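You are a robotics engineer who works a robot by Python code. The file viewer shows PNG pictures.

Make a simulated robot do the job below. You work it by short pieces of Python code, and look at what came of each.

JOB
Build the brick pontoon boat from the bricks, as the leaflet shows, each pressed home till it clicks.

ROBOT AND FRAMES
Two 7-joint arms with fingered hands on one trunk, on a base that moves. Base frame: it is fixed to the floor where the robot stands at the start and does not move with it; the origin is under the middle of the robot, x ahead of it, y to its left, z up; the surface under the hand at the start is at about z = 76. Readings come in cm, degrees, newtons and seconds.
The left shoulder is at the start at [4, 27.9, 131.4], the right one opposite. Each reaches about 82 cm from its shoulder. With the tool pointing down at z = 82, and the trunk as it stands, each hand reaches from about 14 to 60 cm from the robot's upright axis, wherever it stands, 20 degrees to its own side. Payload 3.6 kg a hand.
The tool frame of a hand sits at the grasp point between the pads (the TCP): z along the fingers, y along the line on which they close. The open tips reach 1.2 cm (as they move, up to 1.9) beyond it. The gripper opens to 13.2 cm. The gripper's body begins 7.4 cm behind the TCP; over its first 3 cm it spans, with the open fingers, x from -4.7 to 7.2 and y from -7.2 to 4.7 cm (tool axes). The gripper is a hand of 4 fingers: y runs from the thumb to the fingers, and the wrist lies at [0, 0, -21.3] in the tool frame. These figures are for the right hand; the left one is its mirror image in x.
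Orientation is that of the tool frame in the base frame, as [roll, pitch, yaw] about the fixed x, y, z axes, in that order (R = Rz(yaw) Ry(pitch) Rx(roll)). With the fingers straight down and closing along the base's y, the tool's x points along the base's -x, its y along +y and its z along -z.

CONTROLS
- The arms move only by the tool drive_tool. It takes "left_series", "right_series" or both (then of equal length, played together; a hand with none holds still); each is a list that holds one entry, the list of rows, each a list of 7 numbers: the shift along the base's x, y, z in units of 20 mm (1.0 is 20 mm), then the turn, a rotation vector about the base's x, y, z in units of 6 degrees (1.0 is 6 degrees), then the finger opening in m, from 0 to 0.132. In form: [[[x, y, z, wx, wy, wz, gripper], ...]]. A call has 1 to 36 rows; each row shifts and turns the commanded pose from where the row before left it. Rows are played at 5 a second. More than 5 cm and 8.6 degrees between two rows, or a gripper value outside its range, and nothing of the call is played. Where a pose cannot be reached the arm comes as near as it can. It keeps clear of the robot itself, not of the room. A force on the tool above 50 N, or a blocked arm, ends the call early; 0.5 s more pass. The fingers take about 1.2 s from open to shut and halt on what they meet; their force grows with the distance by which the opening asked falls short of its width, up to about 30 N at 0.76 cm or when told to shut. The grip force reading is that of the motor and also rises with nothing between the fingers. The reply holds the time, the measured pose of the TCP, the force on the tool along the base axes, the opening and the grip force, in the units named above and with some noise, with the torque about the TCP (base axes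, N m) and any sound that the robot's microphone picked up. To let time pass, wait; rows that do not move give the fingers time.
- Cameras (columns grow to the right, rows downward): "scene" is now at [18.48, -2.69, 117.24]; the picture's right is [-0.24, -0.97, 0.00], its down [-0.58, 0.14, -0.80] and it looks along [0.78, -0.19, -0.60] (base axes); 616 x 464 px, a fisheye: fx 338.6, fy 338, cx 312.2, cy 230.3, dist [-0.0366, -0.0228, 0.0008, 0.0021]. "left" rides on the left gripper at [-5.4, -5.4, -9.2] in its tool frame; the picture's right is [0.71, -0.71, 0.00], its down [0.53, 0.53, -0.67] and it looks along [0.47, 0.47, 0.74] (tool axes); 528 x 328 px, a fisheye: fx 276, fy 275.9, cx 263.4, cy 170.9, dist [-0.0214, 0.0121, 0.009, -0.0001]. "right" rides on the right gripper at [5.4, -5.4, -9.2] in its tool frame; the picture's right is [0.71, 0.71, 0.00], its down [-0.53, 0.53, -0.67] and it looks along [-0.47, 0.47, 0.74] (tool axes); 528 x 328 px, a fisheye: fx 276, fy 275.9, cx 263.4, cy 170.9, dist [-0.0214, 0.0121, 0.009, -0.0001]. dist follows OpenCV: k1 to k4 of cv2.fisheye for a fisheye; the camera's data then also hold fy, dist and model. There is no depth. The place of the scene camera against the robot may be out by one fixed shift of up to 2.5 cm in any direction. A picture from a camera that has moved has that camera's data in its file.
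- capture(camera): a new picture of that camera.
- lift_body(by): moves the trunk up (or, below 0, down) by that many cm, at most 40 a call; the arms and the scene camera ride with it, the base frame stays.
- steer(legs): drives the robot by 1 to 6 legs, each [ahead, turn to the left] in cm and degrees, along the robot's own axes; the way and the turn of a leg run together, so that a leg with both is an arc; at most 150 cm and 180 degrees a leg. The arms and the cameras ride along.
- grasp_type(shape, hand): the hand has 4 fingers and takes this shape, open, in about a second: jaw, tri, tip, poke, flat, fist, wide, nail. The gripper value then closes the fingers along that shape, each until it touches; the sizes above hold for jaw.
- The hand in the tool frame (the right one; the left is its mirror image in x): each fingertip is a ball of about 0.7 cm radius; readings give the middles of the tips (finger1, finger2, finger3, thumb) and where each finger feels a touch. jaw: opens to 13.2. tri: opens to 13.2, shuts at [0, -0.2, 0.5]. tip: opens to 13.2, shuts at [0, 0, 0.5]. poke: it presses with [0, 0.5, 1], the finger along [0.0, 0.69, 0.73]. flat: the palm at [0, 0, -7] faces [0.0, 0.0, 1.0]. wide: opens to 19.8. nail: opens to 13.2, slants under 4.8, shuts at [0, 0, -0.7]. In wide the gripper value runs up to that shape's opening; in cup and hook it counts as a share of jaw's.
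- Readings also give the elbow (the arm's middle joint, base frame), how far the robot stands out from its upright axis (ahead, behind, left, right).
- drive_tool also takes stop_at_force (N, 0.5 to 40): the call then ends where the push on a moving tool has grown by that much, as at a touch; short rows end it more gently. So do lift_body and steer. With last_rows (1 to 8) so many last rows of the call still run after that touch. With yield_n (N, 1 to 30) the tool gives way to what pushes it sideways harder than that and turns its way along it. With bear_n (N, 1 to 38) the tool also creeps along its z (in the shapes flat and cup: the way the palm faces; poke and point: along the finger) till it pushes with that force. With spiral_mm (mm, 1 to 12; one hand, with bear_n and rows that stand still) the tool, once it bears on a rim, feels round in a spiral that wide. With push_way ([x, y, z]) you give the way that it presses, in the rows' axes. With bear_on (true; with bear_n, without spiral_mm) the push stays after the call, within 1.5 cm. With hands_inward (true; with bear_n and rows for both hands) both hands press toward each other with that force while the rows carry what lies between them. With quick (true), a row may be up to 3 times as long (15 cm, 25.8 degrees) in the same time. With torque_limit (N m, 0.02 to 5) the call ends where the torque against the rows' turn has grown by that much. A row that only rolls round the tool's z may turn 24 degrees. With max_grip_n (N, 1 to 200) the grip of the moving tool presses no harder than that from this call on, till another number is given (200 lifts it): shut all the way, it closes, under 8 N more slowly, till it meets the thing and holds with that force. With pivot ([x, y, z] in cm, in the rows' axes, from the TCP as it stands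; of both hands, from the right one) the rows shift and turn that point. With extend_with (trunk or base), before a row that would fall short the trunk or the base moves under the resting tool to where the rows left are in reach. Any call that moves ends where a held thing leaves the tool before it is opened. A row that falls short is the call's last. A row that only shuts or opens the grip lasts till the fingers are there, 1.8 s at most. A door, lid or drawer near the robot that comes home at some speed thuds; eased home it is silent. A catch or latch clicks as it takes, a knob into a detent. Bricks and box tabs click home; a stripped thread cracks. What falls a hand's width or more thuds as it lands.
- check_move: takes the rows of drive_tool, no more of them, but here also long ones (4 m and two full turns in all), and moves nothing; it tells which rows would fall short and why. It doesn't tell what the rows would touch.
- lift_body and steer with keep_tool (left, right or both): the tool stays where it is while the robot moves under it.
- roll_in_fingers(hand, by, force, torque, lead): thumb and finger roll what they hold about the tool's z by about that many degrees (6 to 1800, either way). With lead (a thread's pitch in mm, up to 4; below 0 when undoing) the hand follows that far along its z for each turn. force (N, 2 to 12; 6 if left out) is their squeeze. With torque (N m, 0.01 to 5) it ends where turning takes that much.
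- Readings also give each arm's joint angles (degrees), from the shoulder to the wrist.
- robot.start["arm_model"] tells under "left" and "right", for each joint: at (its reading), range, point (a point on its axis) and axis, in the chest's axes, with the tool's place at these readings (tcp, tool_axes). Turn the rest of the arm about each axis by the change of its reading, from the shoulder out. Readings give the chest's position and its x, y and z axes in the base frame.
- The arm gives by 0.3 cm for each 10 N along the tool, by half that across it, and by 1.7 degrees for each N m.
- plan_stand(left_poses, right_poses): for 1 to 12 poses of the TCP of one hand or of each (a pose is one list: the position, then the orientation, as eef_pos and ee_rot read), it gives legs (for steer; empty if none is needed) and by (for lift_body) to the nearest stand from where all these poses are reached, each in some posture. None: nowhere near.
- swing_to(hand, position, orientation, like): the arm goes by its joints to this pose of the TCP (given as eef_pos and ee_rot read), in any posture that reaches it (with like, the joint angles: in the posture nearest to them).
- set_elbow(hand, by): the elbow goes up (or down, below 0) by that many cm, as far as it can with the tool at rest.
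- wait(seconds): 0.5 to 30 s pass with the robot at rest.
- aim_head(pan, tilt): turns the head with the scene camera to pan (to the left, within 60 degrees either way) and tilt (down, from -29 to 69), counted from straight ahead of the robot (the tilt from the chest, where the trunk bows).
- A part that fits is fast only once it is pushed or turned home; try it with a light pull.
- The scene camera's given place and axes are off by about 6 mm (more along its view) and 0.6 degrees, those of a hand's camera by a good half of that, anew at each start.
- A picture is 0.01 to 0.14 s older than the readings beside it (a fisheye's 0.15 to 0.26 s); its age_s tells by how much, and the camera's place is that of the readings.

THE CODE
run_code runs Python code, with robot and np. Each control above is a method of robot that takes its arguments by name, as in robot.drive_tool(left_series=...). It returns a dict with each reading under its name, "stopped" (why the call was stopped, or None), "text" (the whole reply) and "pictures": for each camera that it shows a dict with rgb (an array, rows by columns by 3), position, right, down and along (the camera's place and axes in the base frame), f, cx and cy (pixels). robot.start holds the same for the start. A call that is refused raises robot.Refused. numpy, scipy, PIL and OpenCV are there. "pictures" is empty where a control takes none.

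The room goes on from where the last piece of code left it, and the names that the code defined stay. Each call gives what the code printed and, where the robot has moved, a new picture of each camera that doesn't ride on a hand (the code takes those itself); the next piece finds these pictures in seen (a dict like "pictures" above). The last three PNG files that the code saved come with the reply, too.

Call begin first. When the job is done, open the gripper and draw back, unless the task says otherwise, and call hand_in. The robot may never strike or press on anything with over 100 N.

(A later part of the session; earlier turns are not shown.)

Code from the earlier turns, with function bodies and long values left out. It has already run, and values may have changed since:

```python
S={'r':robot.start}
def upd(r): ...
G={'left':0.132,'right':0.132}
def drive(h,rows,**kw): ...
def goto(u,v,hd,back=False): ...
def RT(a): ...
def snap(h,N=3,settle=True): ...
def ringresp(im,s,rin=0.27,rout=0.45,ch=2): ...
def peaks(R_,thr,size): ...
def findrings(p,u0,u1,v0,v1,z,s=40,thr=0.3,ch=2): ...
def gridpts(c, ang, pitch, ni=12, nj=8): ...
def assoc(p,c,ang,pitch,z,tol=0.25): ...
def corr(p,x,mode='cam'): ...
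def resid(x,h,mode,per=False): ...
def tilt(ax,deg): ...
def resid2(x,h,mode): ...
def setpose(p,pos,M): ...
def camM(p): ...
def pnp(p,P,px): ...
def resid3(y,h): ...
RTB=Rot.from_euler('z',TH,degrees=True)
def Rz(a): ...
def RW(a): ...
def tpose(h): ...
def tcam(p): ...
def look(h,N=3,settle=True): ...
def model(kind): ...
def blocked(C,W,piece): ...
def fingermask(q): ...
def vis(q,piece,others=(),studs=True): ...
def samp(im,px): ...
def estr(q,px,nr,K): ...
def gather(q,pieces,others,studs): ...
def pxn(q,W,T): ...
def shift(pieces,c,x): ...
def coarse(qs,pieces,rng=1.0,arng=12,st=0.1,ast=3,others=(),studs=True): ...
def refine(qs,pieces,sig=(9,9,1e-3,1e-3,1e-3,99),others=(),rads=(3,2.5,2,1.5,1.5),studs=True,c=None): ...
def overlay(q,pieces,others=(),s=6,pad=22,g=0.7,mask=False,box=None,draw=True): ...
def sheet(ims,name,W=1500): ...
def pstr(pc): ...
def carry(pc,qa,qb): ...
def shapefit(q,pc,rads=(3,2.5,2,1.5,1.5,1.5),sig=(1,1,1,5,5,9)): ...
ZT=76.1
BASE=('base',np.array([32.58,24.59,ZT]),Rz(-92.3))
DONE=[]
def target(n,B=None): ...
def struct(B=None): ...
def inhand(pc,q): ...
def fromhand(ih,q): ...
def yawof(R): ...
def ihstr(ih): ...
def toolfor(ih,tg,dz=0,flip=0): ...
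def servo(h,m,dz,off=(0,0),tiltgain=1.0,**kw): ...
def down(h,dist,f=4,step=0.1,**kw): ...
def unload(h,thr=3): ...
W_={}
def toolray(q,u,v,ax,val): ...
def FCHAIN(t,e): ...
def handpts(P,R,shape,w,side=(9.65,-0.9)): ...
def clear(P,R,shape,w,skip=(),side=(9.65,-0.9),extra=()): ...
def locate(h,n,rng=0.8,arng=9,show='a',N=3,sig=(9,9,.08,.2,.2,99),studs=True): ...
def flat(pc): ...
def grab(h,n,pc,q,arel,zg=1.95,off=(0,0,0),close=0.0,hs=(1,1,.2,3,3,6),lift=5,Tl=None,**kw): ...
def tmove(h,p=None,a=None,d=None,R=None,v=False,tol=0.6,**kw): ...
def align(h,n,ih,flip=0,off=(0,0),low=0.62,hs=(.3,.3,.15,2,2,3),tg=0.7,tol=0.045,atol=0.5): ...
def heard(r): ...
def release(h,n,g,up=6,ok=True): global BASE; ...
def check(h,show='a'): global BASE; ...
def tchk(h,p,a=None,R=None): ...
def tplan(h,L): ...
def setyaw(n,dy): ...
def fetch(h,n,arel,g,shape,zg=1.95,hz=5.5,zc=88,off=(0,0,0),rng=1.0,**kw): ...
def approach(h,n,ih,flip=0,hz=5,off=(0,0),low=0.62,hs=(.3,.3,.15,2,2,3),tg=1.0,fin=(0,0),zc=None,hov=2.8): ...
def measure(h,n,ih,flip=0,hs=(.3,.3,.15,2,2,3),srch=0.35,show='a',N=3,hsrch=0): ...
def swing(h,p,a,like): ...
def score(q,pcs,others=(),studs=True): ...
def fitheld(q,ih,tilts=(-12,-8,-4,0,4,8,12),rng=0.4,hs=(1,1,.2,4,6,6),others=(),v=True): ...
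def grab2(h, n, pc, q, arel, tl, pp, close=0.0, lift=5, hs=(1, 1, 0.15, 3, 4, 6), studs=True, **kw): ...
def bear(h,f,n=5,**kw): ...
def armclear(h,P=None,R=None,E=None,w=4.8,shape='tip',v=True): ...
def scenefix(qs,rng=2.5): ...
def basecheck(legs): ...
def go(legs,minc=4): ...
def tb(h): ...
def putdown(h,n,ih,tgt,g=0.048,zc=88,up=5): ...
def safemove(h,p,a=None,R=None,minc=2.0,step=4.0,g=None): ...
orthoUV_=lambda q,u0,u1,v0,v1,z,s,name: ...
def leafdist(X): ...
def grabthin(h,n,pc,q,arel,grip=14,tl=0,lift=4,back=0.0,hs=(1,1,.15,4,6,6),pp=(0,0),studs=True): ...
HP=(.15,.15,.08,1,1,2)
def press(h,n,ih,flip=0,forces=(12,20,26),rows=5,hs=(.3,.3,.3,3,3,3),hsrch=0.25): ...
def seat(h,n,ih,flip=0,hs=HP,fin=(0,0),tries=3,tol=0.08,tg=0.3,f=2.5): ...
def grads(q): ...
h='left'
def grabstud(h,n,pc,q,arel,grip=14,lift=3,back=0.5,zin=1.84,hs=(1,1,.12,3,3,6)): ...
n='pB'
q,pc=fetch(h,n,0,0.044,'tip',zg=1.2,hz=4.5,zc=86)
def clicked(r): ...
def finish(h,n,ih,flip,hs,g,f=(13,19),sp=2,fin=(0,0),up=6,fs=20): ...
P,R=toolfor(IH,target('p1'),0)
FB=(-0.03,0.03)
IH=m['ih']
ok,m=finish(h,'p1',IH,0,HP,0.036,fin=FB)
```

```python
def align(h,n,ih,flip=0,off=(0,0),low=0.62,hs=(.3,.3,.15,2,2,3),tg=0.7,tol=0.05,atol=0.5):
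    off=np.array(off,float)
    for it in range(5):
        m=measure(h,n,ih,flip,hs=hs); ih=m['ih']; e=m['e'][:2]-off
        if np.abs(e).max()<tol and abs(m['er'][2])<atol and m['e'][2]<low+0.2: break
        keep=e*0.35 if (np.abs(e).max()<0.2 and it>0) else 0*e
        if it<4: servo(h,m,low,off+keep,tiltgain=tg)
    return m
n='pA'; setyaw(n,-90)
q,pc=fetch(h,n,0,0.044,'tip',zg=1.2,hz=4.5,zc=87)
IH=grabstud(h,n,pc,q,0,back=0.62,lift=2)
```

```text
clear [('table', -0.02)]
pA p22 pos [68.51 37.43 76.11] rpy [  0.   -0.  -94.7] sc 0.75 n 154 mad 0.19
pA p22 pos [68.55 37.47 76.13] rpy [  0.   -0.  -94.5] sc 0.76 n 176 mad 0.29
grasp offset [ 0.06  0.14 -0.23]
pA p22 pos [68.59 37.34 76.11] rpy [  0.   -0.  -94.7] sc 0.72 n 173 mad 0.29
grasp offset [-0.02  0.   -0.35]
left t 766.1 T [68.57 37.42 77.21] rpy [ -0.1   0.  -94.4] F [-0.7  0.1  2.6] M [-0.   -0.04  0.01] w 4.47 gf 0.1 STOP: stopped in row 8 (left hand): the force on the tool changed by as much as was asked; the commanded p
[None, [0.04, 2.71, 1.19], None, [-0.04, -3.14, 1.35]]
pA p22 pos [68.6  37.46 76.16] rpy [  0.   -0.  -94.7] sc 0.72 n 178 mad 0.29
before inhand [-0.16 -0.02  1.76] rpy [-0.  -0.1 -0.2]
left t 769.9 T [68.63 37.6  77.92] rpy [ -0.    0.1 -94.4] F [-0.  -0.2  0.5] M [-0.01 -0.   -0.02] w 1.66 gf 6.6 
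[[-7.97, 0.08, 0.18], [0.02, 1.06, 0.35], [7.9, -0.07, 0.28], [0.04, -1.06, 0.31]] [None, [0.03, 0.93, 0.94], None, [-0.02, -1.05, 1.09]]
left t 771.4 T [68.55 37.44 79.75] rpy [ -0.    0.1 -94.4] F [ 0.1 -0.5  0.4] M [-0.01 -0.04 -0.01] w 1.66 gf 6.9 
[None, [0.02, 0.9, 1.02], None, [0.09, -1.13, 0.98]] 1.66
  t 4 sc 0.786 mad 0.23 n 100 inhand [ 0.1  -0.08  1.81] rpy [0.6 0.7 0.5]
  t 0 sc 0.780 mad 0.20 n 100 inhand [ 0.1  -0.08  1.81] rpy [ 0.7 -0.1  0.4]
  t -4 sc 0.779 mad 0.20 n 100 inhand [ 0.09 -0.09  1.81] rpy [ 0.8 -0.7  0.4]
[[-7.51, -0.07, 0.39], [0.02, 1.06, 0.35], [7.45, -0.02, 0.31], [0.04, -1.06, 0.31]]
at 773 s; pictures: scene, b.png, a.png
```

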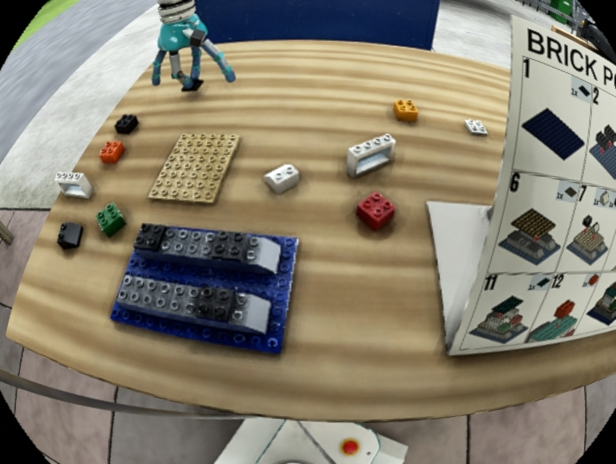

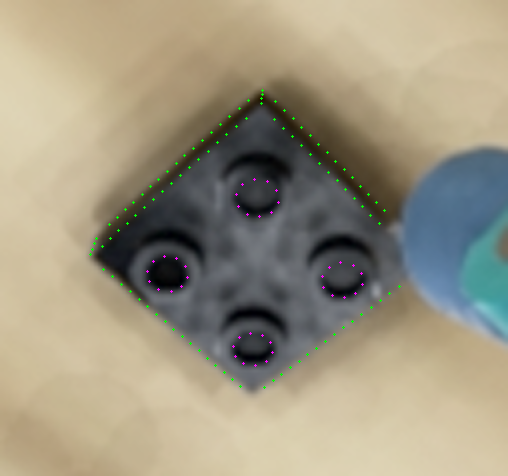

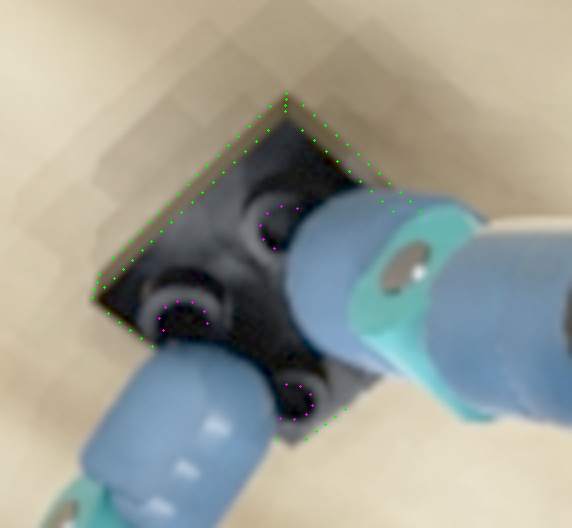

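```python
del W_['pA']
P,R=toolfor(IH,target('p2'),0); print(clear(P,R,'tip',0.7,side=(7.5,.35)),clear(P,R,'tip',3.6)); 
tmove(h,d=[0,0,3.5],step=1.0); print(S['r'][h+'_fingertips']); tchk(h,P+[0,0,3],R=R)
m=approach(h,'p2',IH,flip=0,hz=2.4,hs=HP,tg=0.4,hov=1.6,fin=FB); IH=m['ih']
ok,m=finish(h,'p2',IH,0,HP,0.036,fin=FB,up=5)
print(S['r']['left_joint angles'])
```

```text
[('table', 3.14), ('#g2', 0.22, 'f1'), ('#g4', 0.48, 'f2'), ('#p4', 0.29, 'f2')] [('table', 3.12), ('#g2', 0.86, 'f3'), ('#p4', 1.14, 'f2')]
[[-7.51, -0.07, 0.39], [0.02, 1.06, 0.35], [7.45, -0.02, 0.31], [0.04, -1.06, 0.31]]
left [29.4 31.8 83.5] every row is in reach
err [-0.08 -0.13  1.53] rot [-0.2  0.1 -0.3] | base [32.28 25.51 76.15] [  0.   -0.5 -92. ] n 1294 0.34 | held 97 0.38 inhand [ 0.13 -0.11  1.82] rpy [0.6 0.5 0.5]
err [-0.03 -0.03  0.88] rot [-0.  -0.1 -0.2] | base [32.25 25.55 76.12] [  0.   -0.5 -92.1] n 1237 0.36 | held 94 0.35 inhand [ 0.13 -0.09  1.81] rpy [0.7 0.2 0.5]
err [-0.03  0.14  0.61] rot [ 0.5 -0.3  0.4] | base [32.24 25.5  76.28] [ -0.   -0.5 -92.1] n 1220 0.37 | held 93 0.35 inhand [ 0.15 -0.11  1.82] rpy [ 0.7 -0.   0.6]
err [-0.08  0.06  0.66] rot [ 0.5 -0.5 -0.2] | base [32.27 25.48 76.26] [  0.1  -0.5 -92. ] n 1225 0.37 | held 97 0.28 inhand [ 0.14 -0.11  1.83] rpy [ 0.8 -0.3  0.5]
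left t 783.4 T [29.52 31.92 80.86] rpy [ -0.4  -0.7 -92.6] F [-0.7  0.5  3.1] M [0.02 0.01 0.06] w 1.48 gf 8.5 STOP: stopped in row 7 (left hand): the force on the tool changed by as much as was asked; the commanded p
err [-0.02  0.02  0.27] rot [ 0.5 -0.2  0. ] | base [32.33 25.42 76.27] [ -0.   -0.5 -92.2] n 1156 0.35 | held 96 0.25 inhand [ 0.09 -0.11  1.82] rpy [0.8 0.  0.6]
left t 785.2 T [29.52 31.92 80.59] rpy [ -0.4  -0.9 -92.9] F [-0.3  1.3 11.6] M [-0.01  0.03  0.05] w 1.44 gf 14.0 
    touch [None, 1, None, 1]
left t 786.3 T [29.46 31.92 80.49] rpy [ -0.4  -0.9 -92.8] F [ 0.6  3.6 17.2] M [0.05 0.04 0.04] w 1.49 gf 14.1 
   > heard: click
    touch [None, 1, None, 1]
err [-0.03  0.04 -0.1 ] rot [-0.   0.3 -0.1] | base [32.25 25.46 76.29] [ -0.1  -0.5 -92.3] n 1111 0.39 | held 65 0.31 inhand [ 0.13 -0.1   1.79] rpy [0.2 0.6 0.6]
left t 789.1 T [29.46 31.97 80.38] rpy [ -0.5  -0.8 -92.8] F [-0.7  0.9  1.8] M [-0.03  0.05 -0.01] w 1.22 gf 14.3 
left t 790.1 T [29.5  31.95 80.32] rpy [ -0.2  -0.8 -92.8] F [-0.   0.3 -0.4] M [ 0.04 -0.02  0.01] w 3.59 gf 0.0 
left t 791.5 T [29.58 31.94 84.48] rpy [ -1.   -0.8 -92.6] F [-0.1 -0.1  0.3] M [-0.02 -0.02  0.01] w 3.53 gf 0.1 
   > left hand out of reach, approached as far as the arm can: row 4 (row 4: joint 4 at its end (1 is at the shoulder); short by 0.9 cm and 0.0 degrees)
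Traceback (most recent call last):
  File "code96", line 6, in <module>
    ok,m=finish(h,'p2',IH,0,HP,0.036,fin=FB,up=5)
         ~~~~~~^^^^^^^^^^^^^^^^^^^^^^^^^^^^^^^^^^
  File "code94", line 20, in finish
    if ok and abs(m['e'][2])<0.22 and np.abs(m['e'][:2]).max()<0.2: release(h,n,g,up=up)
                                                                    ~~~~~~~^^^^^^^^^^^^^
  File "code48", line 18, in release
    tmove(h,d=[0,0,up],step=1.5)
    ~~~~~^^^^^^^^^^^^^^^^^^^^^^^
  File "code45", line 10, in tmove
    tb(h); raise Exception('fell short: goal %s'%goal)
           ^^^^^^^^^^^^^^^^^^^^^^^^^^^^^^^^^^^^^^^^^^^
Exception: fell short: goal [29.5  31.95 85.32]
at 791 s; pictures: scene, a.png
```

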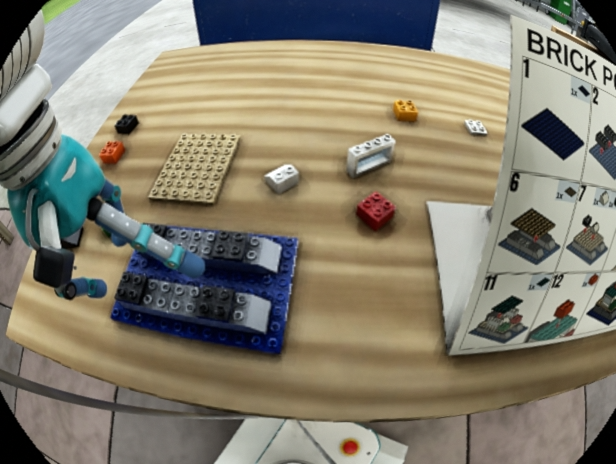

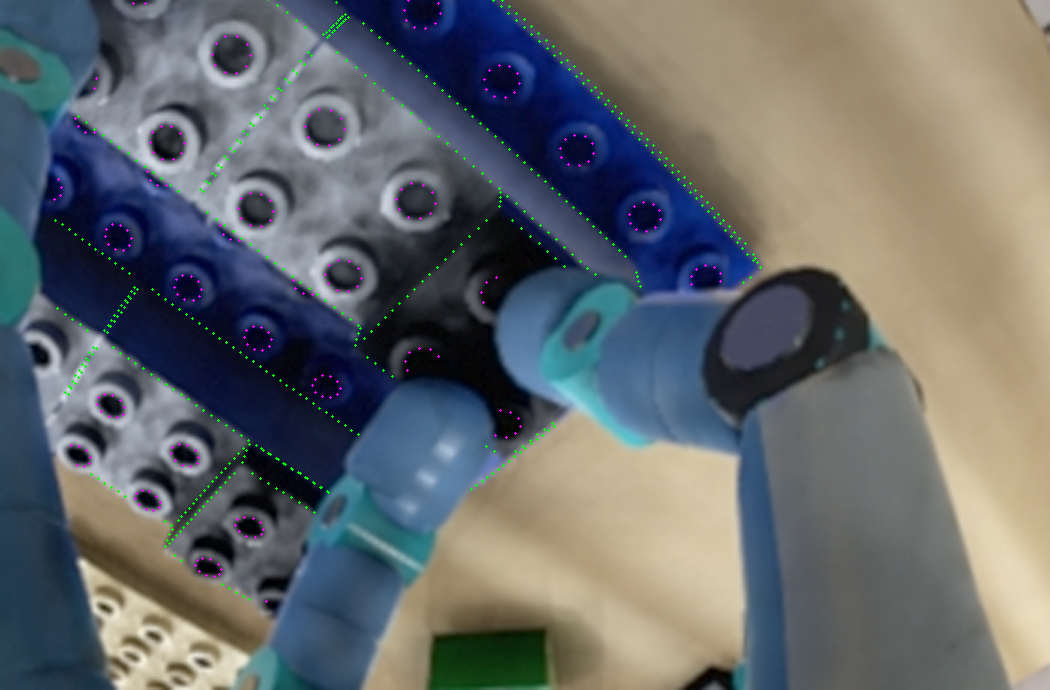

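```python
DONE.append('p2')
r=upd(robot.lift_body(by=6)); tb(h)
tmove(h,[38,32,94],a=-60)
go([[-7,0]])
tmove(h,[33,26,90],a=-60); q,st=check(h,show='b')
upd(robot.grasp_type(shape='jaw',hand=h)); G[h]=0.132
n='tan'
q,pc=fetch(h,n,0,0.132,'jaw',zg=1.7,hz=7,zc=90)
print(q['tips'].tolist(),S['r']['left_joint angles']); tchk(h,pc[1]+[0,0,1.2],-3)
```

```text
left t 792.8 T [29.56 31.89 90.4 ] rpy [ -0.9  -0.8 -92.6] F [-0.2  1.4 -0.6] M [-0.01 -0.05  0.  ] w 3.53 gf 0.0 
end [-5.2 18.9] -26.1 leg clearance 14.5 column clearance 8.4
None [-5.  19.2] -26.0
left t 795.8 T [31.74 35.25 93.95] rpy [  0.2   0.1 -60.1] F [-1.2 -0.1 -1. ] M [-0.03  0.04  0.  ] w 3.53 gf 0.2 
right t 795.8 T [  8.61 -25.11 117.67] rpy [ -0.1  -0.3 -46.9] F [ 0.3 -0.2  0.1] M [-0.03  0.01 -0.01] w 3.62 gf 0.0 
base pos [32.34 25.41 76.3 ] rpy [  0.3  -0.6 -92.3] mad 0.31
clear [('table', 0.48)]
tan tan pos [49.31 30.61 76.15] rpy [-0.  -0.4 -3. ] sc 0.93 n 1092 mad 0.19
[[-7.28, 0.08, 0.53], [-0.05, 7.36, 0.51], [7.29, 0.03, 0.52], [0.05, -7.33, 0.48]] [23.6, 39.4, -31.6, 85.4, -134.5, 86.9, -39.6]
left [49.3 30.6 77.3] every row is in reach
at 802 s; pictures: scene, b.png
```

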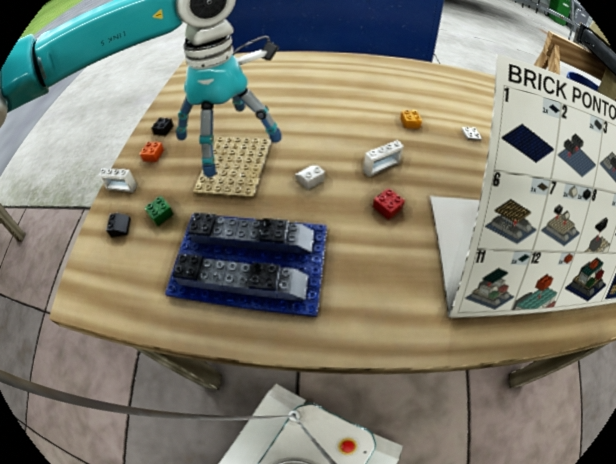

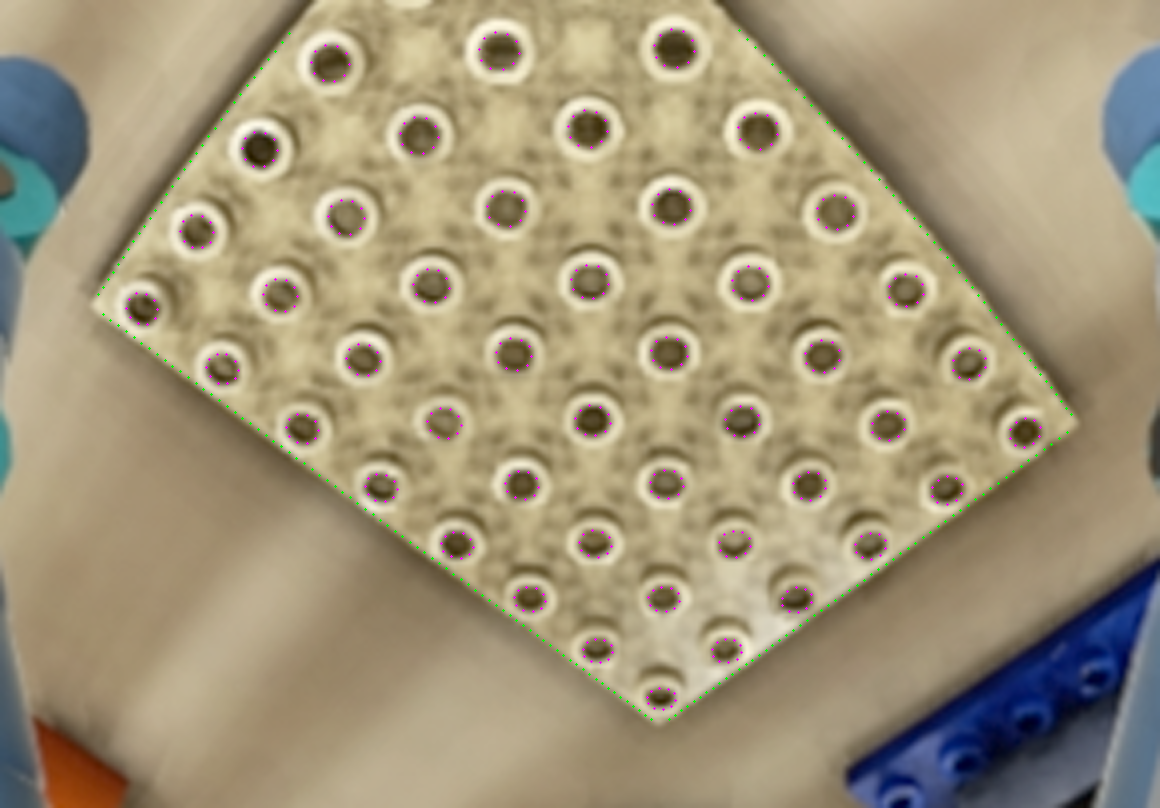

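```python
r=upd(robot.set_elbow(hand=h,by=8)); print(RTB.inv().apply(r['left_elbow']))
q,pc=locate(h,n,rng=0.4,arng=3,show=None)
tmove(h,d=pc[1]+[0,0,2.4]-q['T'],a=yawof(pc[2]),step=1.2,stop_at_force=4)
for it in range(3):
    q0,p0=locate(h,n,rng=0.4,arng=3,show=None); e=p0[1]+[0,0,1.72]-q0['T']; print('offset',e)
    if np.abs(e).max()<0.09: break
    tmove(h,d=e*(1 if it==0 else 0.7),stop_at_force=4)
ih=inhand(p0,q0); print(ihstr(ih))
r=drive(h,[[0]*6+[0.0]],max_grip_n=20); r=drive(h,[[0]*6+[0.0]]*3); tb(h); print(r[h+'_fingertips'],r.get(h+'_touch'))
r=tmove(h,d=[0,0,1.5],step=0.5,v=True); upd(robot.wait(seconds=1.5)); print(S['r'].get(h+'_touch'),S['r'][h+'_grip_width'],S['r'][h+'_fingertips'],S['r'][h+'_mean force'])
q2=look(h); ih,hp=fitheld(q2,ih,tilts=(0,),hs=(1,1,.3,4,4,6),rng=0.5); print(pstr(hp))
sheet([overlay(q2,[hp],s=3)],'a')
```

```text
[ 35.64  53.93 115.44]
tan tan pos [49.44 30.76 76.15] rpy [-0.  -0.4 -3. ] sc 0.94 n 1093 mad 0.21
tan tan pos [49.36 30.7  76.11] rpy [ 0.  -0.4 -2.9] sc 0.94 n 1025 mad 0.23
offset [-0.   -0.03 -0.72]
tan tan pos [49.31 30.82 76.15] rpy [ 0.  -0.4 -3. ] sc 0.94 n 981 mad 0.27
offset [-0.02  0.05  0.07]
inhand [0.03 0.03 1.65] rpy [-0.3 -0.3  0.2]
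left t 811.9 T [49.39 30.55 78.09] rpy [ 0.4 -0.1 -3. ] F [ 0.8 -0.8  4.4] M [0.12 0.09 0.08] w 7.84 gf 20.4 
[[-5.49, -0.08, 0.65], [0.03, 4.14, 0.55], [5.4, 0.05, 0.57], [0.04, -3.93, 0.44]] [[-5.78, -0.04, 1.27], [-0.03, 4.18, 1.32], [5.75, -0.01, 1.19], [0.01, -4.12, 1.1]]
left t 813.1 T [49.4  30.76 79.43] rpy [ 0.4 -0.1 -3.1] F [ 0.5 -0.3 -0.1] M [-0.01 -0.    0.03] w 7.85 gf 20.1 
[[-5.76, -0.02, 1.2], [0.0, 4.23, 1.32], [5.74, -0.02, 1.3], [0.01, -4.16, 1.14]] 7.85 [[-5.49, -0.08, 0.65], [-0.07, 4.08, 0.63], [5.4, 0.05, 0.57], [0.04, -3.93, 0.44]] [-0.09, 0.07, -0.12]
  t 0 sc 0.901 mad 0.29 n 764 inhand [ 0.07 -0.05  1.86] rpy [-0.6 -0.6  0.1]
tan pos [49.34 30.72 77.55] rpy [-0.2 -0.7 -3.1]
at 815 s; pictures: scene, a.png
```

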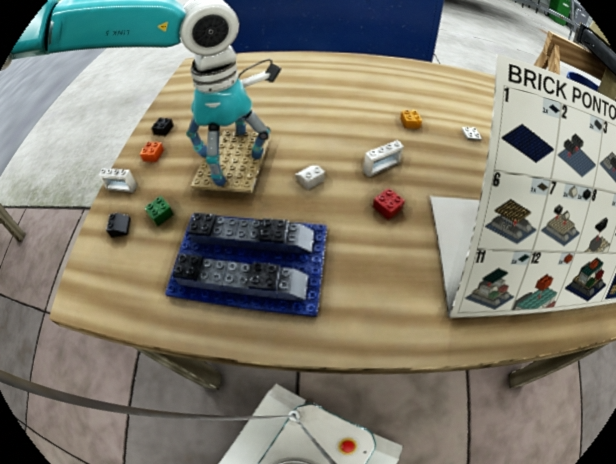

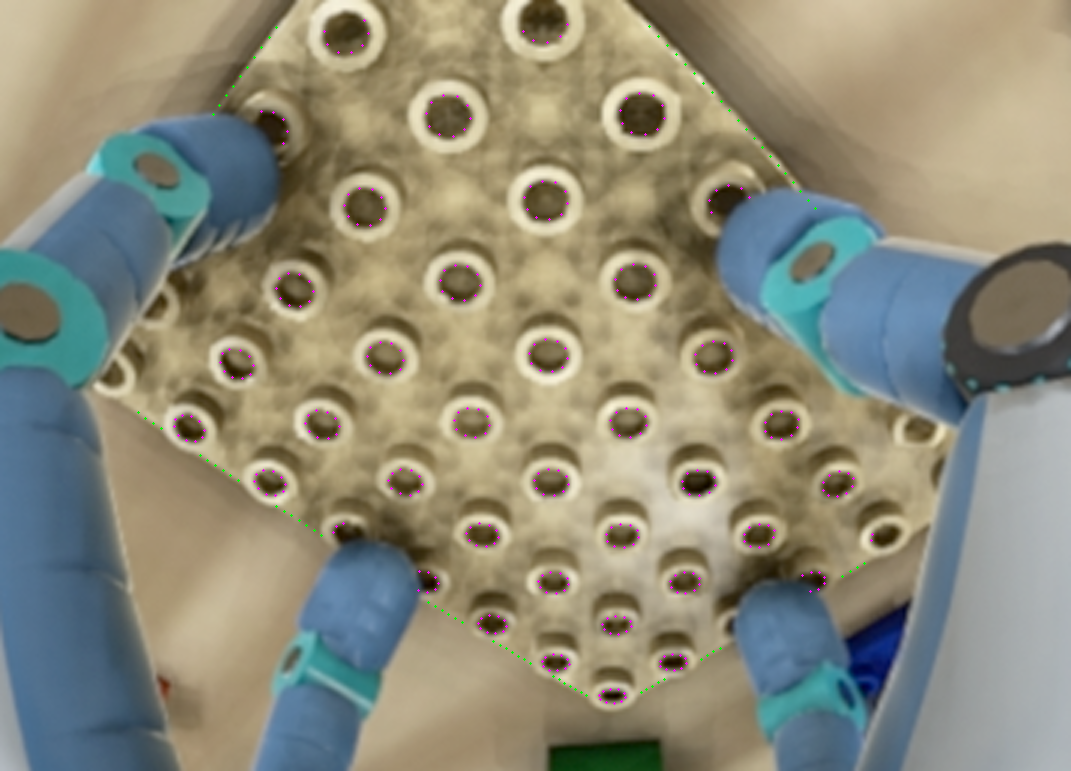

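```python
IH=ih; del W_['tan']
tmove(h,d=[0,0,4.5],step=1.0)
P,R=toolfor(IH,target('tan'),2.5)
tmove(h,P,R=R,step=1.2,astep=5,v=True); print(S['r'][h+'_fingertips'],S['r']['left_joint angles'])
HT=(.3,.3,.15,2,2,2)
m=measure(h,'tan',IH,hs=HT,srch=0.5,show=None); IH=m['ih']
sheet([overlay(m['q'],m['st']+[m['hp']],s=3,box=(0,0,528,290))],'a',W=1600)
```

```text
left t 820.6 T [32.41 27.1  83.51] rpy [  0.5   0.2 -92. ] F [ 0.1  0.5 -0.1] M [-0.    0.01 -0.03] w 7.83 gf 20.2 
[[-5.49, -0.08, 0.65], [-0.07, 4.08, 0.63], [5.4, 0.05, 0.57], [0.04, -3.93, 0.44]] [42.4, 52.9, -81.9, 115.8, -130.1, 71.4, -78.3]
err [-0.12  0.09  2.22] rot [-0.6 -0.1  0.3] | base [32.29 25.44 76.25] [  0.4  -0.3 -92.2] n 311 0.32 | held 765 0.28 inhand [ 0.08 -0.04  1.86] rpy [-0.7 -0.7  0.1]
at 821 s; pictures: scene, a.png
```

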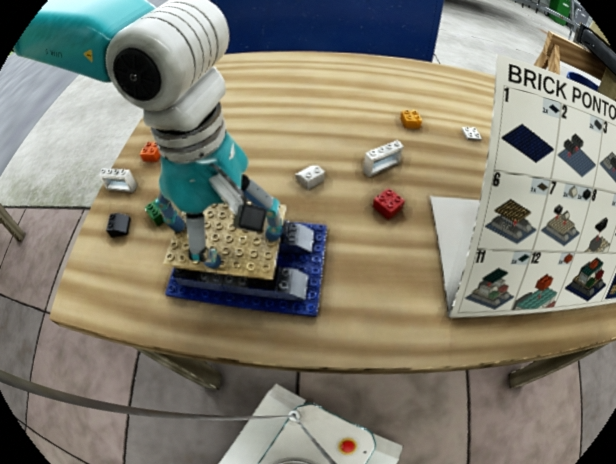

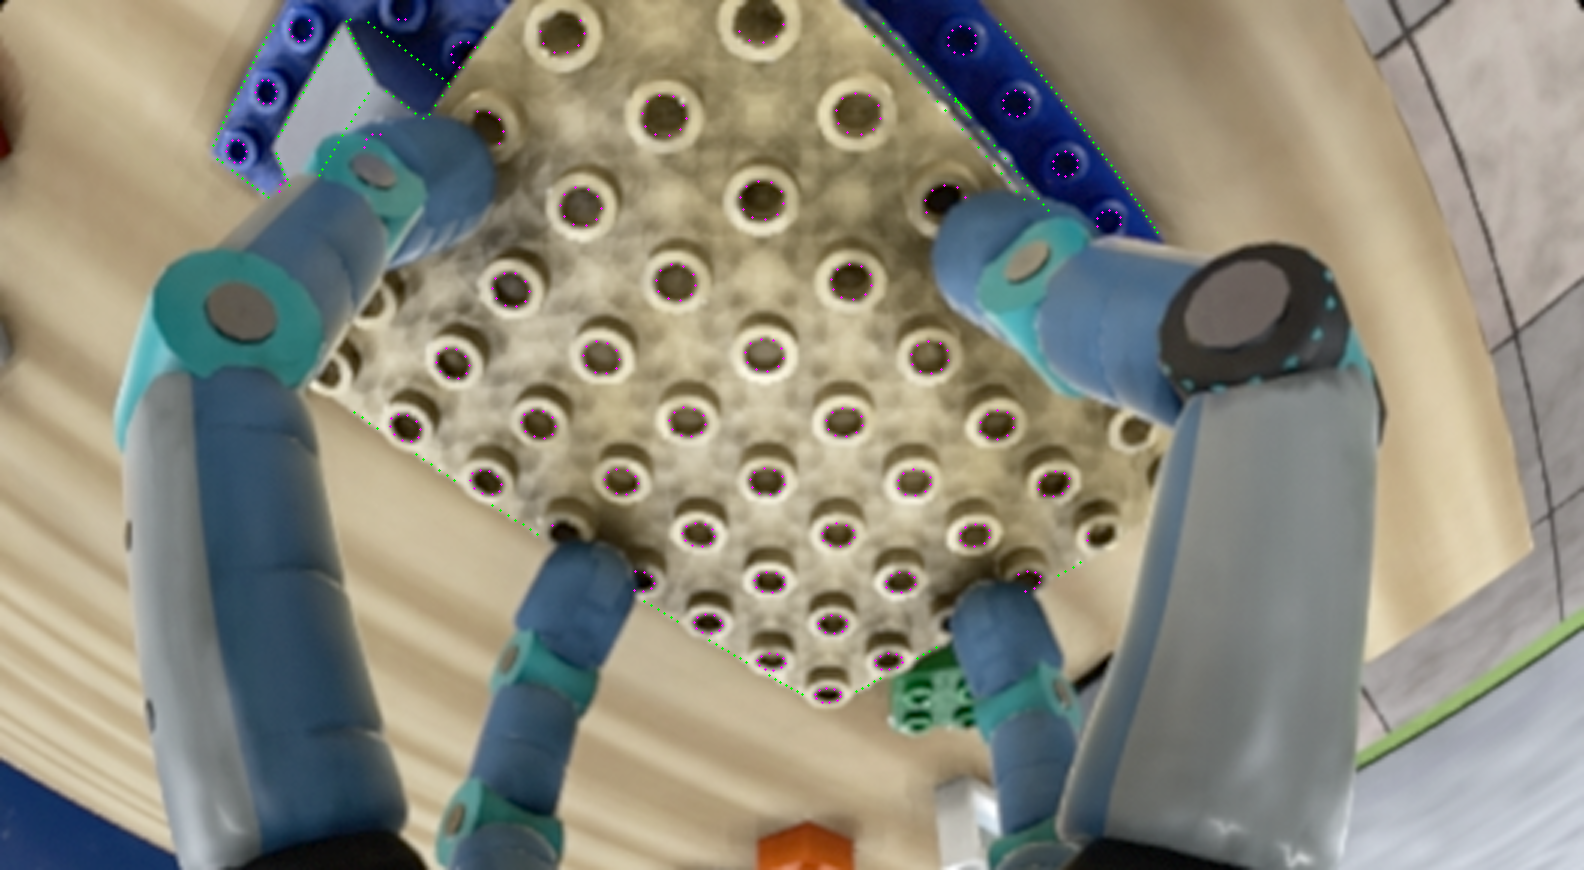

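```python
servo(h,m,0.9,tiltgain=0.8,stop_at_force=4)
m=align(h,'tan',IH,0,(0,0),0.62,HT,0.7,tol=0.045,atol=0.3); IH=m['ih']
down(h,0.7,f=3)
m=measure(h,'tan',IH,hs=HT,show=None); IH=m['ih']
sheet([overlay(m['q'],m['st']+[m['hp']],s=3,box=(0,0,528,290))],'a',W=1600)
```

```text
err [ 0.02 -0.04  0.88] rot [ 0.2 -0.2 -0.1] | base [32.31 25.35 76.29] [  0.   -0.2 -92.3] n 300 0.28 | held 775 0.30 inhand [ 0.04 -0.06  1.91] rpy [-0.6 -0.6  0.1]
err [0.01 0.   0.63] rot [ 0.2  0.5 -0.1] | base [32.32 25.42 76.21] [  0.1  -0.2 -92.2] n 287 0.24 | held 768 0.29 inhand [ 0.07 -0.05  1.86] rpy [-0.6 -0.7  0.1]
left t 825.0 T [32.35 26.92 81.67] rpy [  0.9   0.7 -92.4] F [0.2 1.1 3.4] M [-0.11 -0.02  0.01] w 7.83 gf 19.9 STOP: stopped in row 5 (left hand): the force on the tool changed by as much as was asked; the commanded p
err [-0.03 -0.02  0.38] rot [ 0.3  0.1 -0.2] | base [32.29 25.36 76.22] [ -0.   -0.2 -92.2] n 302 0.30 | held 772 0.29 inhand [ 0.06 -0.05  1.87] rpy [-0.6 -0.7  0.1]
at 826 s; pictures: scene, a.png
```

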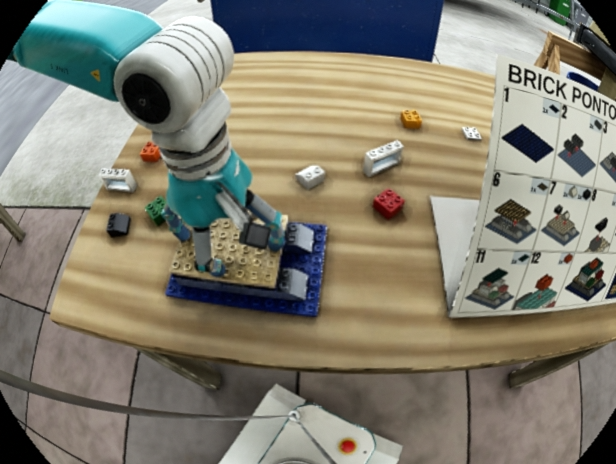

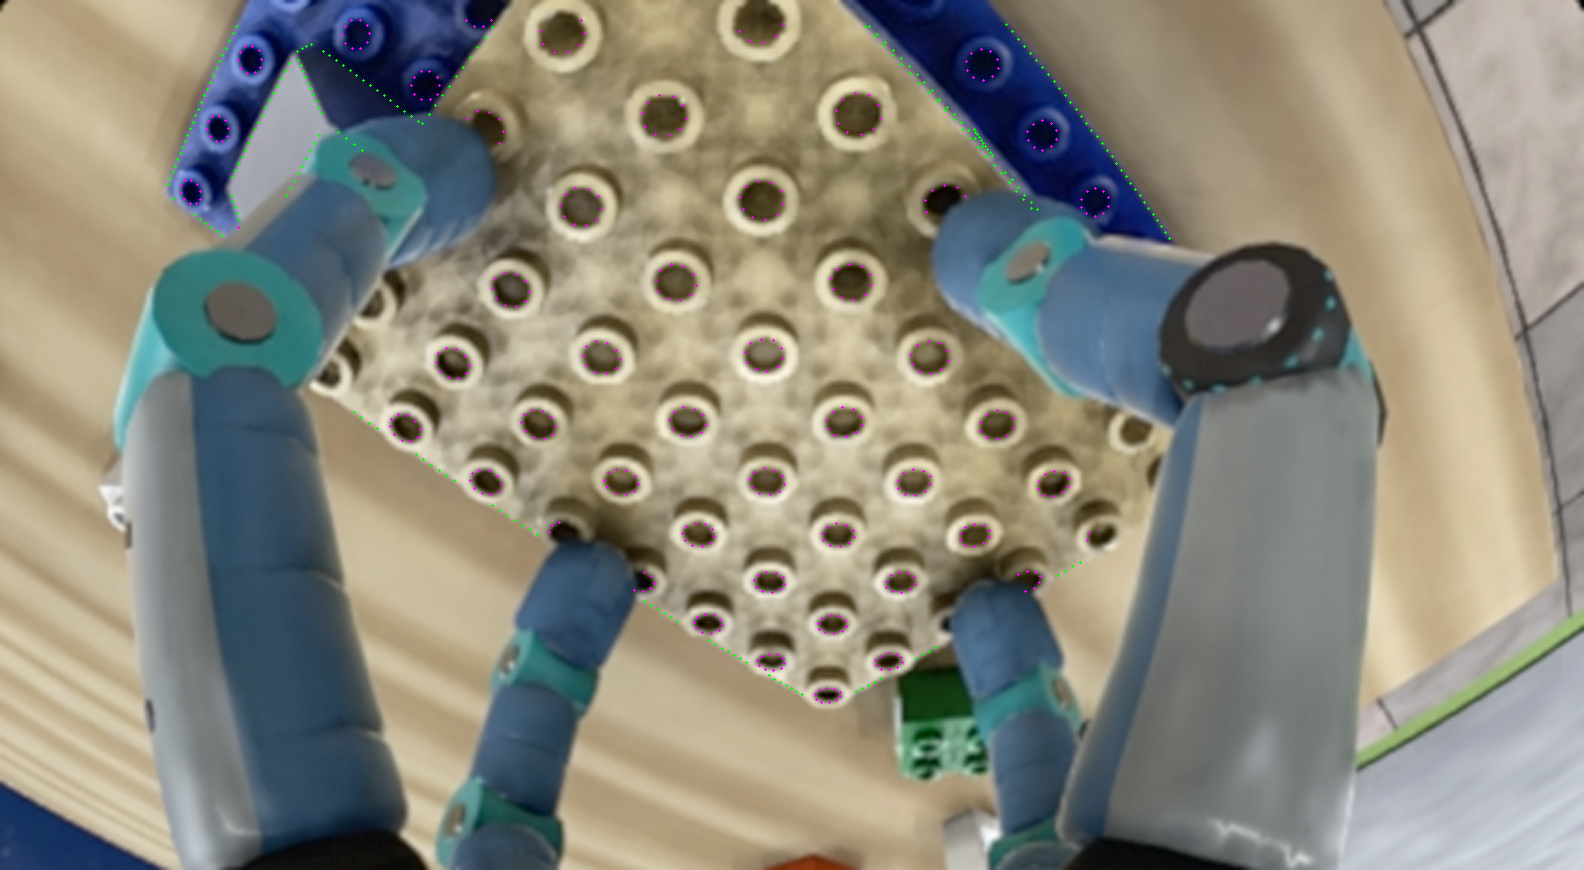

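```python
for f in (15,26,36):
    r=bear(h,f,n=6)
    m=measure(h,'tan',IH,hs=(.3,.3,.2,2,2,2),show=None); IH=m['ih']
    if clicked(r) or r['stopped']: break
sheet([overlay(m['q'],m['st']+[m['hp']],s=2,box=(0,0,528,290))],'a',W=1600)
```

```text
left t 826.9 T [32.4  27.   81.47] rpy [  0.9   0.3 -92.4] F [-0.3  2.3 13.9] M [-0.24 -0.02  0.01] w 7.82 gf 19.7 
    touch [1, 1, 1, 1]
err [-0.03 -0.02  0.3 ] rot [ 0.2 -0.4 -0.2] | base [32.35 25.44 76.13] [ -0.   -0.1 -92.2] n 298 0.30 | held 768 0.29 inhand [ 0.06 -0.04  1.85] rpy [-0.7 -0.8  0.1]
left t 828.8 T [32.4  27.   81.43] rpy [  1.1   0.3 -92.3] F [-1.6  3.6 24.9] M [-0.19  0.01  0.01] w 7.86 gf 20.1 
    touch [1, 1, 1, 1]
err [-0.03 -0.02  0.27] rot [ 0.2 -0.5 -0.2] | base [32.34 25.43 76.11] [ -0.   -0.1 -92.2] n 304 0.28 | held 772 0.27 inhand [ 0.06 -0.05  1.85] rpy [-0.8 -0.9  0.1]
left t 830.7 T [32.3  26.81 81.48] rpy [  1.1   0.5 -92.4] F [-3.   6.1 35.8] M [-0.11  0.08  0.02] w 7.81 gf 19.8 
    touch [1, 1, 1, 1]
err [-0.02 -0.02  0.26] rot [ 0.2 -0.4 -0.2] | base [32.23 25.25 76.19] [ -0.1  -0.1 -92.2] n 301 0.27 | held 763 0.28 inhand [ 0.06 -0.05  1.84] rpy [-0.9 -0.9  0. ]
at 831 s; pictures: scene, a.png
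```

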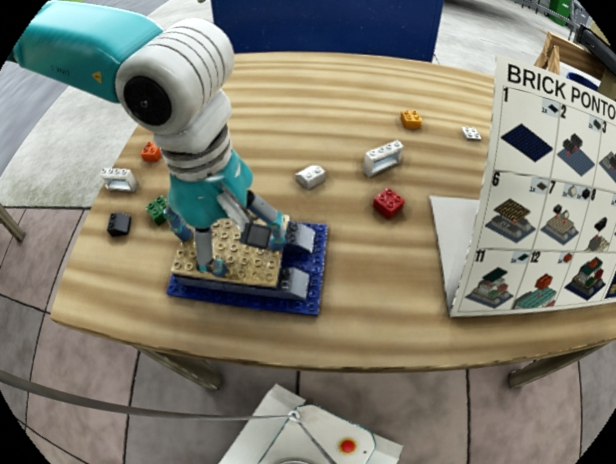

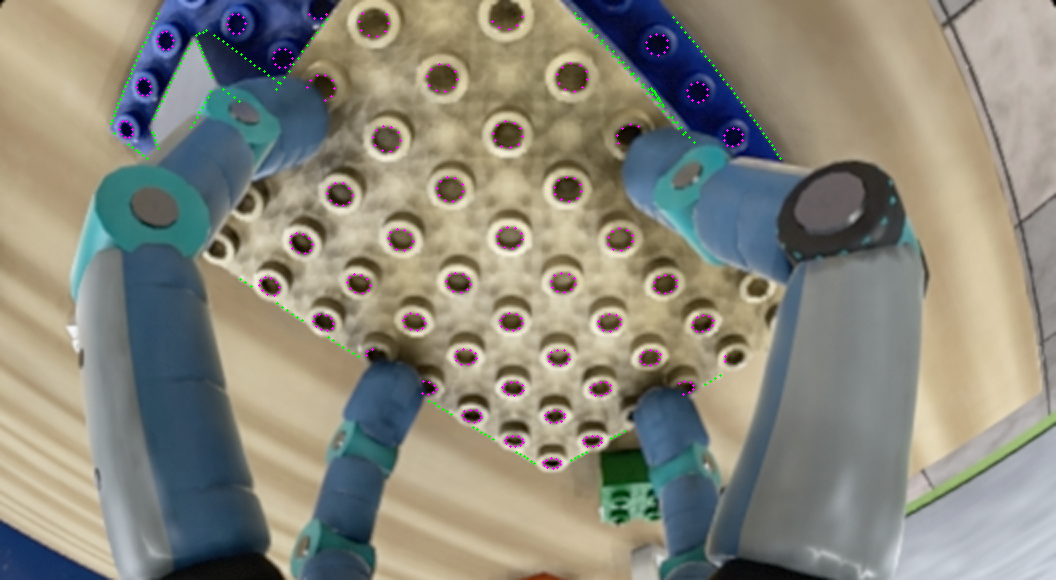

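```python
release(h,'tan',0.125,up=5,ok=False)
def checkpiece(h,n,ztry=(0.0,0.27),show='a',sig=(.3,.3,.3,2,2,2)):
    q=look(h); D=[k for k in DONE if k!=n]; out=[]
    for z in ztry:
        pcs=[BASE]+[target(k) for k in D]; t=target(n); t=(t[0],t[1]+[0,0,z],t[2])
        pcs,_=coarse([q],pcs,rng=.4,arng=0,st=.05,others=[t]); pcs,i1=refine([q],pcs,sig=(.5,.5,.15,.4,.4,2),others=[t],rads=(4,3,3,2,2,1.5))
        tg=target(n,pcs[0]); t=(tg[0],tg[1]+[0,0,z],tg[2]); p,i2=refine([q],[t],sig=sig,others=pcs,rads=(4,3,3,2,2,1.5)); out.append((score(q,p,pcs),pcs,p[0],tg,i1,i2))
    s_,pcs,p,tg,i1,i2=max(out,key=lambda x:x[0])
    print(n,'err',pcs[0][2].inv().apply(p[1]-tg[1]),'rot',np.round(pcs[0][2].inv().apply((p[2]*tg[2].inv()).as_rotvec(degrees=True)),1),'base',pstr(pcs[0]),i1['n'],i2['n'],'mad %.2f %.2f'%(i1['mad'],i2['mad']))
    if show: sheet([overlay(q,pcs+[p],s=3,pad=8)],show,W=1600)
    return q,pcs,p
q,pcs,p=checkpiece(h,'tan')
```

```text
left t 833.3 T [32.43 26.9  81.45] rpy [  1.1   0.4 -92.4] F [ 0.6 -0.1  1.9] M [-0.29 -0.09  0.08] w 7.81 gf 19.7 
left t 834.5 T [32.35 26.99 81.37] rpy [  0.8   0.9 -92.3] F [-0.9 -0.6 -0.1] M [-0.    0.01  0.  ] w 12.55 gf 0.1 
base pos [32.27 25.33 76.11] rpy [  0.   -0.1 -91.4] mad 0.57
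tan err [0.   0.02 0.3 ] rot [-0.3 -0.2 -0.2] base base pos [32.21 25.2  76.31] rpy [  0.4  -0.3 -92. ] 350 1085 mad 0.28 0.22
at 837 s; pictures: scene, a.png
```

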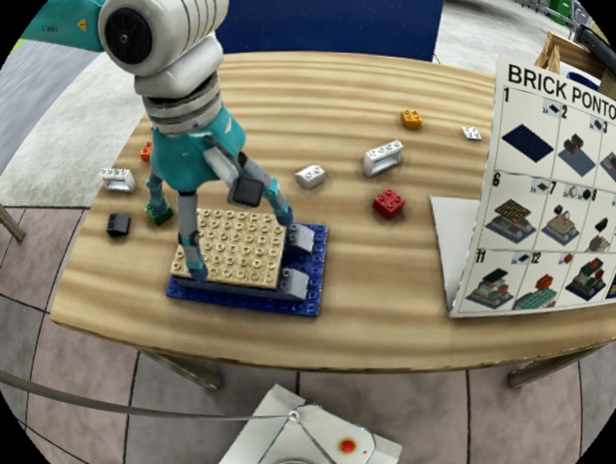

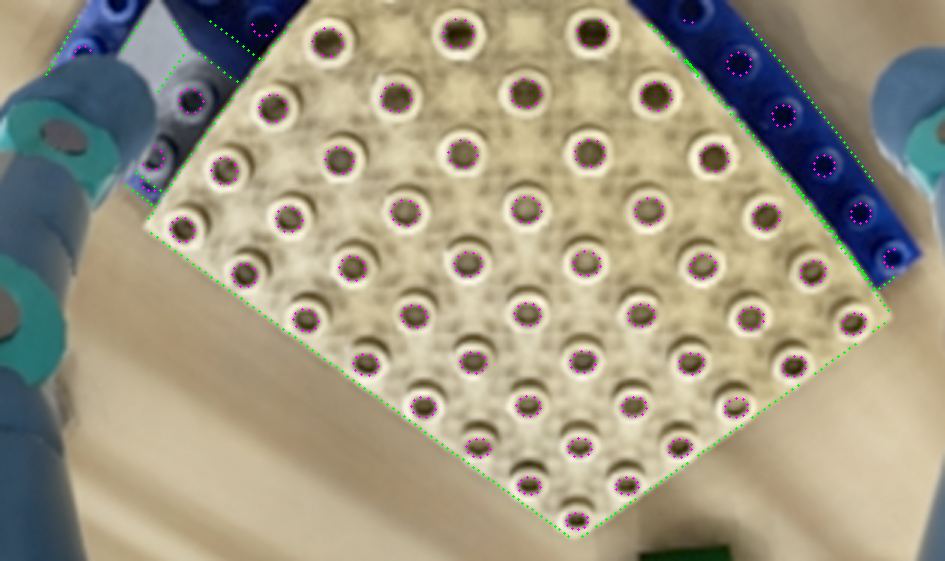

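```python
BASE=('base',np.array([32.25,25.3,ZT]),Rz(-92.1))
def BP(i,j,z): return BASE[1]+BASE[2].apply([(i-6)*1.6,(j-4)*1.6,z])
drive(h,[[0]*6+[0.0]],max_grip_n=200); print(S['r'][h+'_fingertips'])
def poke(h,i,j,ztop,forces,a=-92,hov=2.6,stop=True):
    tmove(h,BP(i,j,ztop+hov),a=a,step=2)
    down(h,hov,f=3,step=0.2); z0=tpose(h)[0][2]; cl=0
    for f in forces:
        r=bear(h,f,n=6); cl+=sum(l.count('click') for l in heard(r))
        if (cl and stop) or r['stopped']: break
    print('  sank',round(z0-tpose(h)[0][2],2),'clicks',cl)
    tmove(h,d=[0,0,1.2],step=0.6,tol=2); tmove(h,BP(i,j,ztop+hov+0.4),tol=1)
    return cl
poke(h,8,4,3.84+0.3,(24,31,37))
tmove(h,BP(5,4,10)); q,pcs,p=checkpiece(h,'tan',ztry=(0,0.15,0.27))
```

```text
[[-0.62, 0.04, 0.5], [0.02, 0.55, 0.59], [0.59, 0.0, 0.59], [-0.04, -0.63, 0.62]]
left t 845.0 T [32.09 22.18 81.71] rpy [ -0.3  -0.2 -92. ] F [ 0. -1.  2.] M [0.01 0.01 0.01] w 0.02 gf 29.5 STOP: stopped in row 7 (left hand): the force on the tool changed by as much as was asked; the commanded p
left t 846.3 T [31.98 22.19 81.56] rpy [ -0.1  -0.2 -91.9] F [-1.1  2.3 24.7] M [ 0.06 -0.03 -0.01] w 0.02 gf 30.0 
    touch []
left t 847.7 T [31.98 22.17 81.54] rpy [  0.   -0.2 -91.9] F [ 0.1  4.7 32.2] M [ 0.07 -0.01 -0.01] w 0.02 gf 29.4 
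    touch []
left t 849.1 T [31.98 22.16 81.53] rpy [  0.2  -0.3 -92. ] F [-0.9  6.8 39.2] M [ 0.12 -0.02  0.  ] w 0.02 gf 30.0 
    touch []
  sank 0.18 clicks 0
tan err [0.01 0.   0.2 ] rot [-0.8  1.  -0. ] base base pos [32.06 25.34 76.2 ] rpy [  0.4  -0.3 -92.3] 505 702 mad 0.25 0.23
at 852 s; pictures: scene, a.png
```

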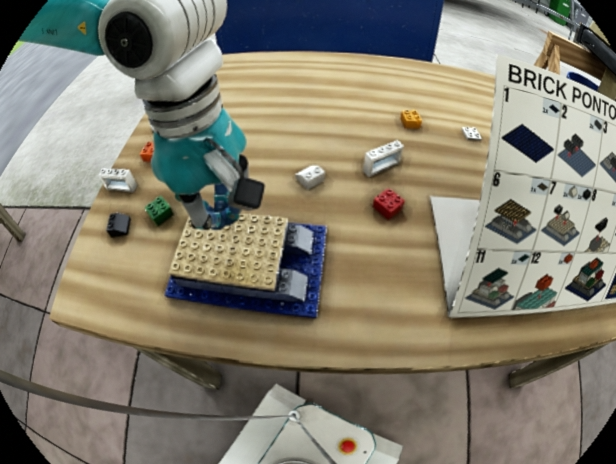

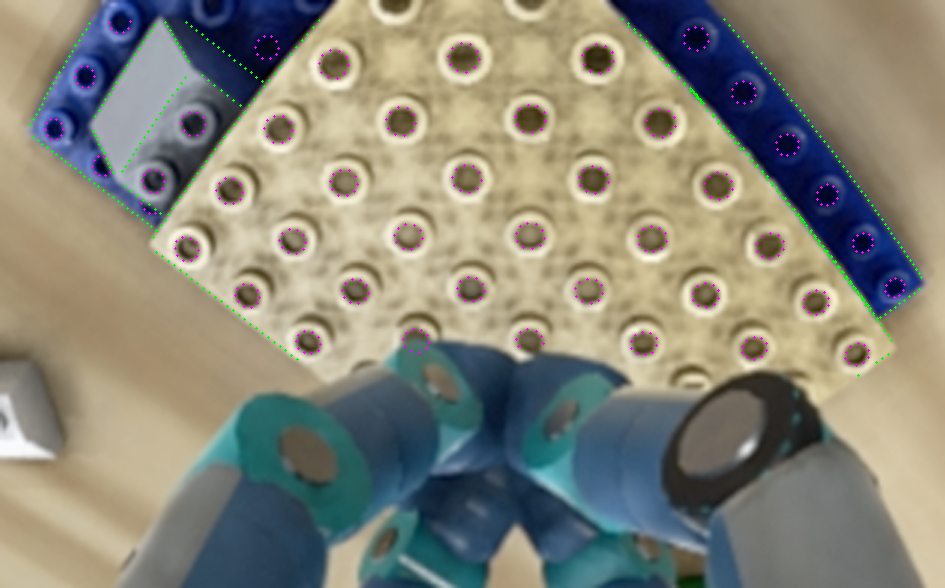

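```python
BASE=flat(pcs[0])
poke(h,2,4,3.84+0.3,(28,37))
tmove(h,BP(5,4,10)); q,pcs,p=checkpiece(h,'tan',ztry=(0,0.15,0.27))
```

```text
left t 855.0 T [32.4  31.75 81.84] rpy [  0.1  -0.2 -92. ] F [-0.2 -1.4  2.8] M [0.01 0.01 0.04] w 0.02 gf 30.3 STOP: stopped in row 7 (left hand): the force on the tool changed by as much as was asked; the commanded p
left t 856.3 T [32.49 31.88 81.47] rpy [  0.5   0.1 -91.9] F [-0.5  4.6 28.5] M [-0.03 -0.    0.  ] w 0.02 gf 29.7 
   > heard: click
    touch []
  sank 0.37 clicks 1
tan err [ 0.01 -0.01  0.05] rot [-0.5 -0.7 -0. ] base base pos [32.2  25.45 76.3 ] rpy [  0.3  -0.5 -92.1] 441 714 mad 0.25 0.25
at 859 s; pictures: scene, a.png
```

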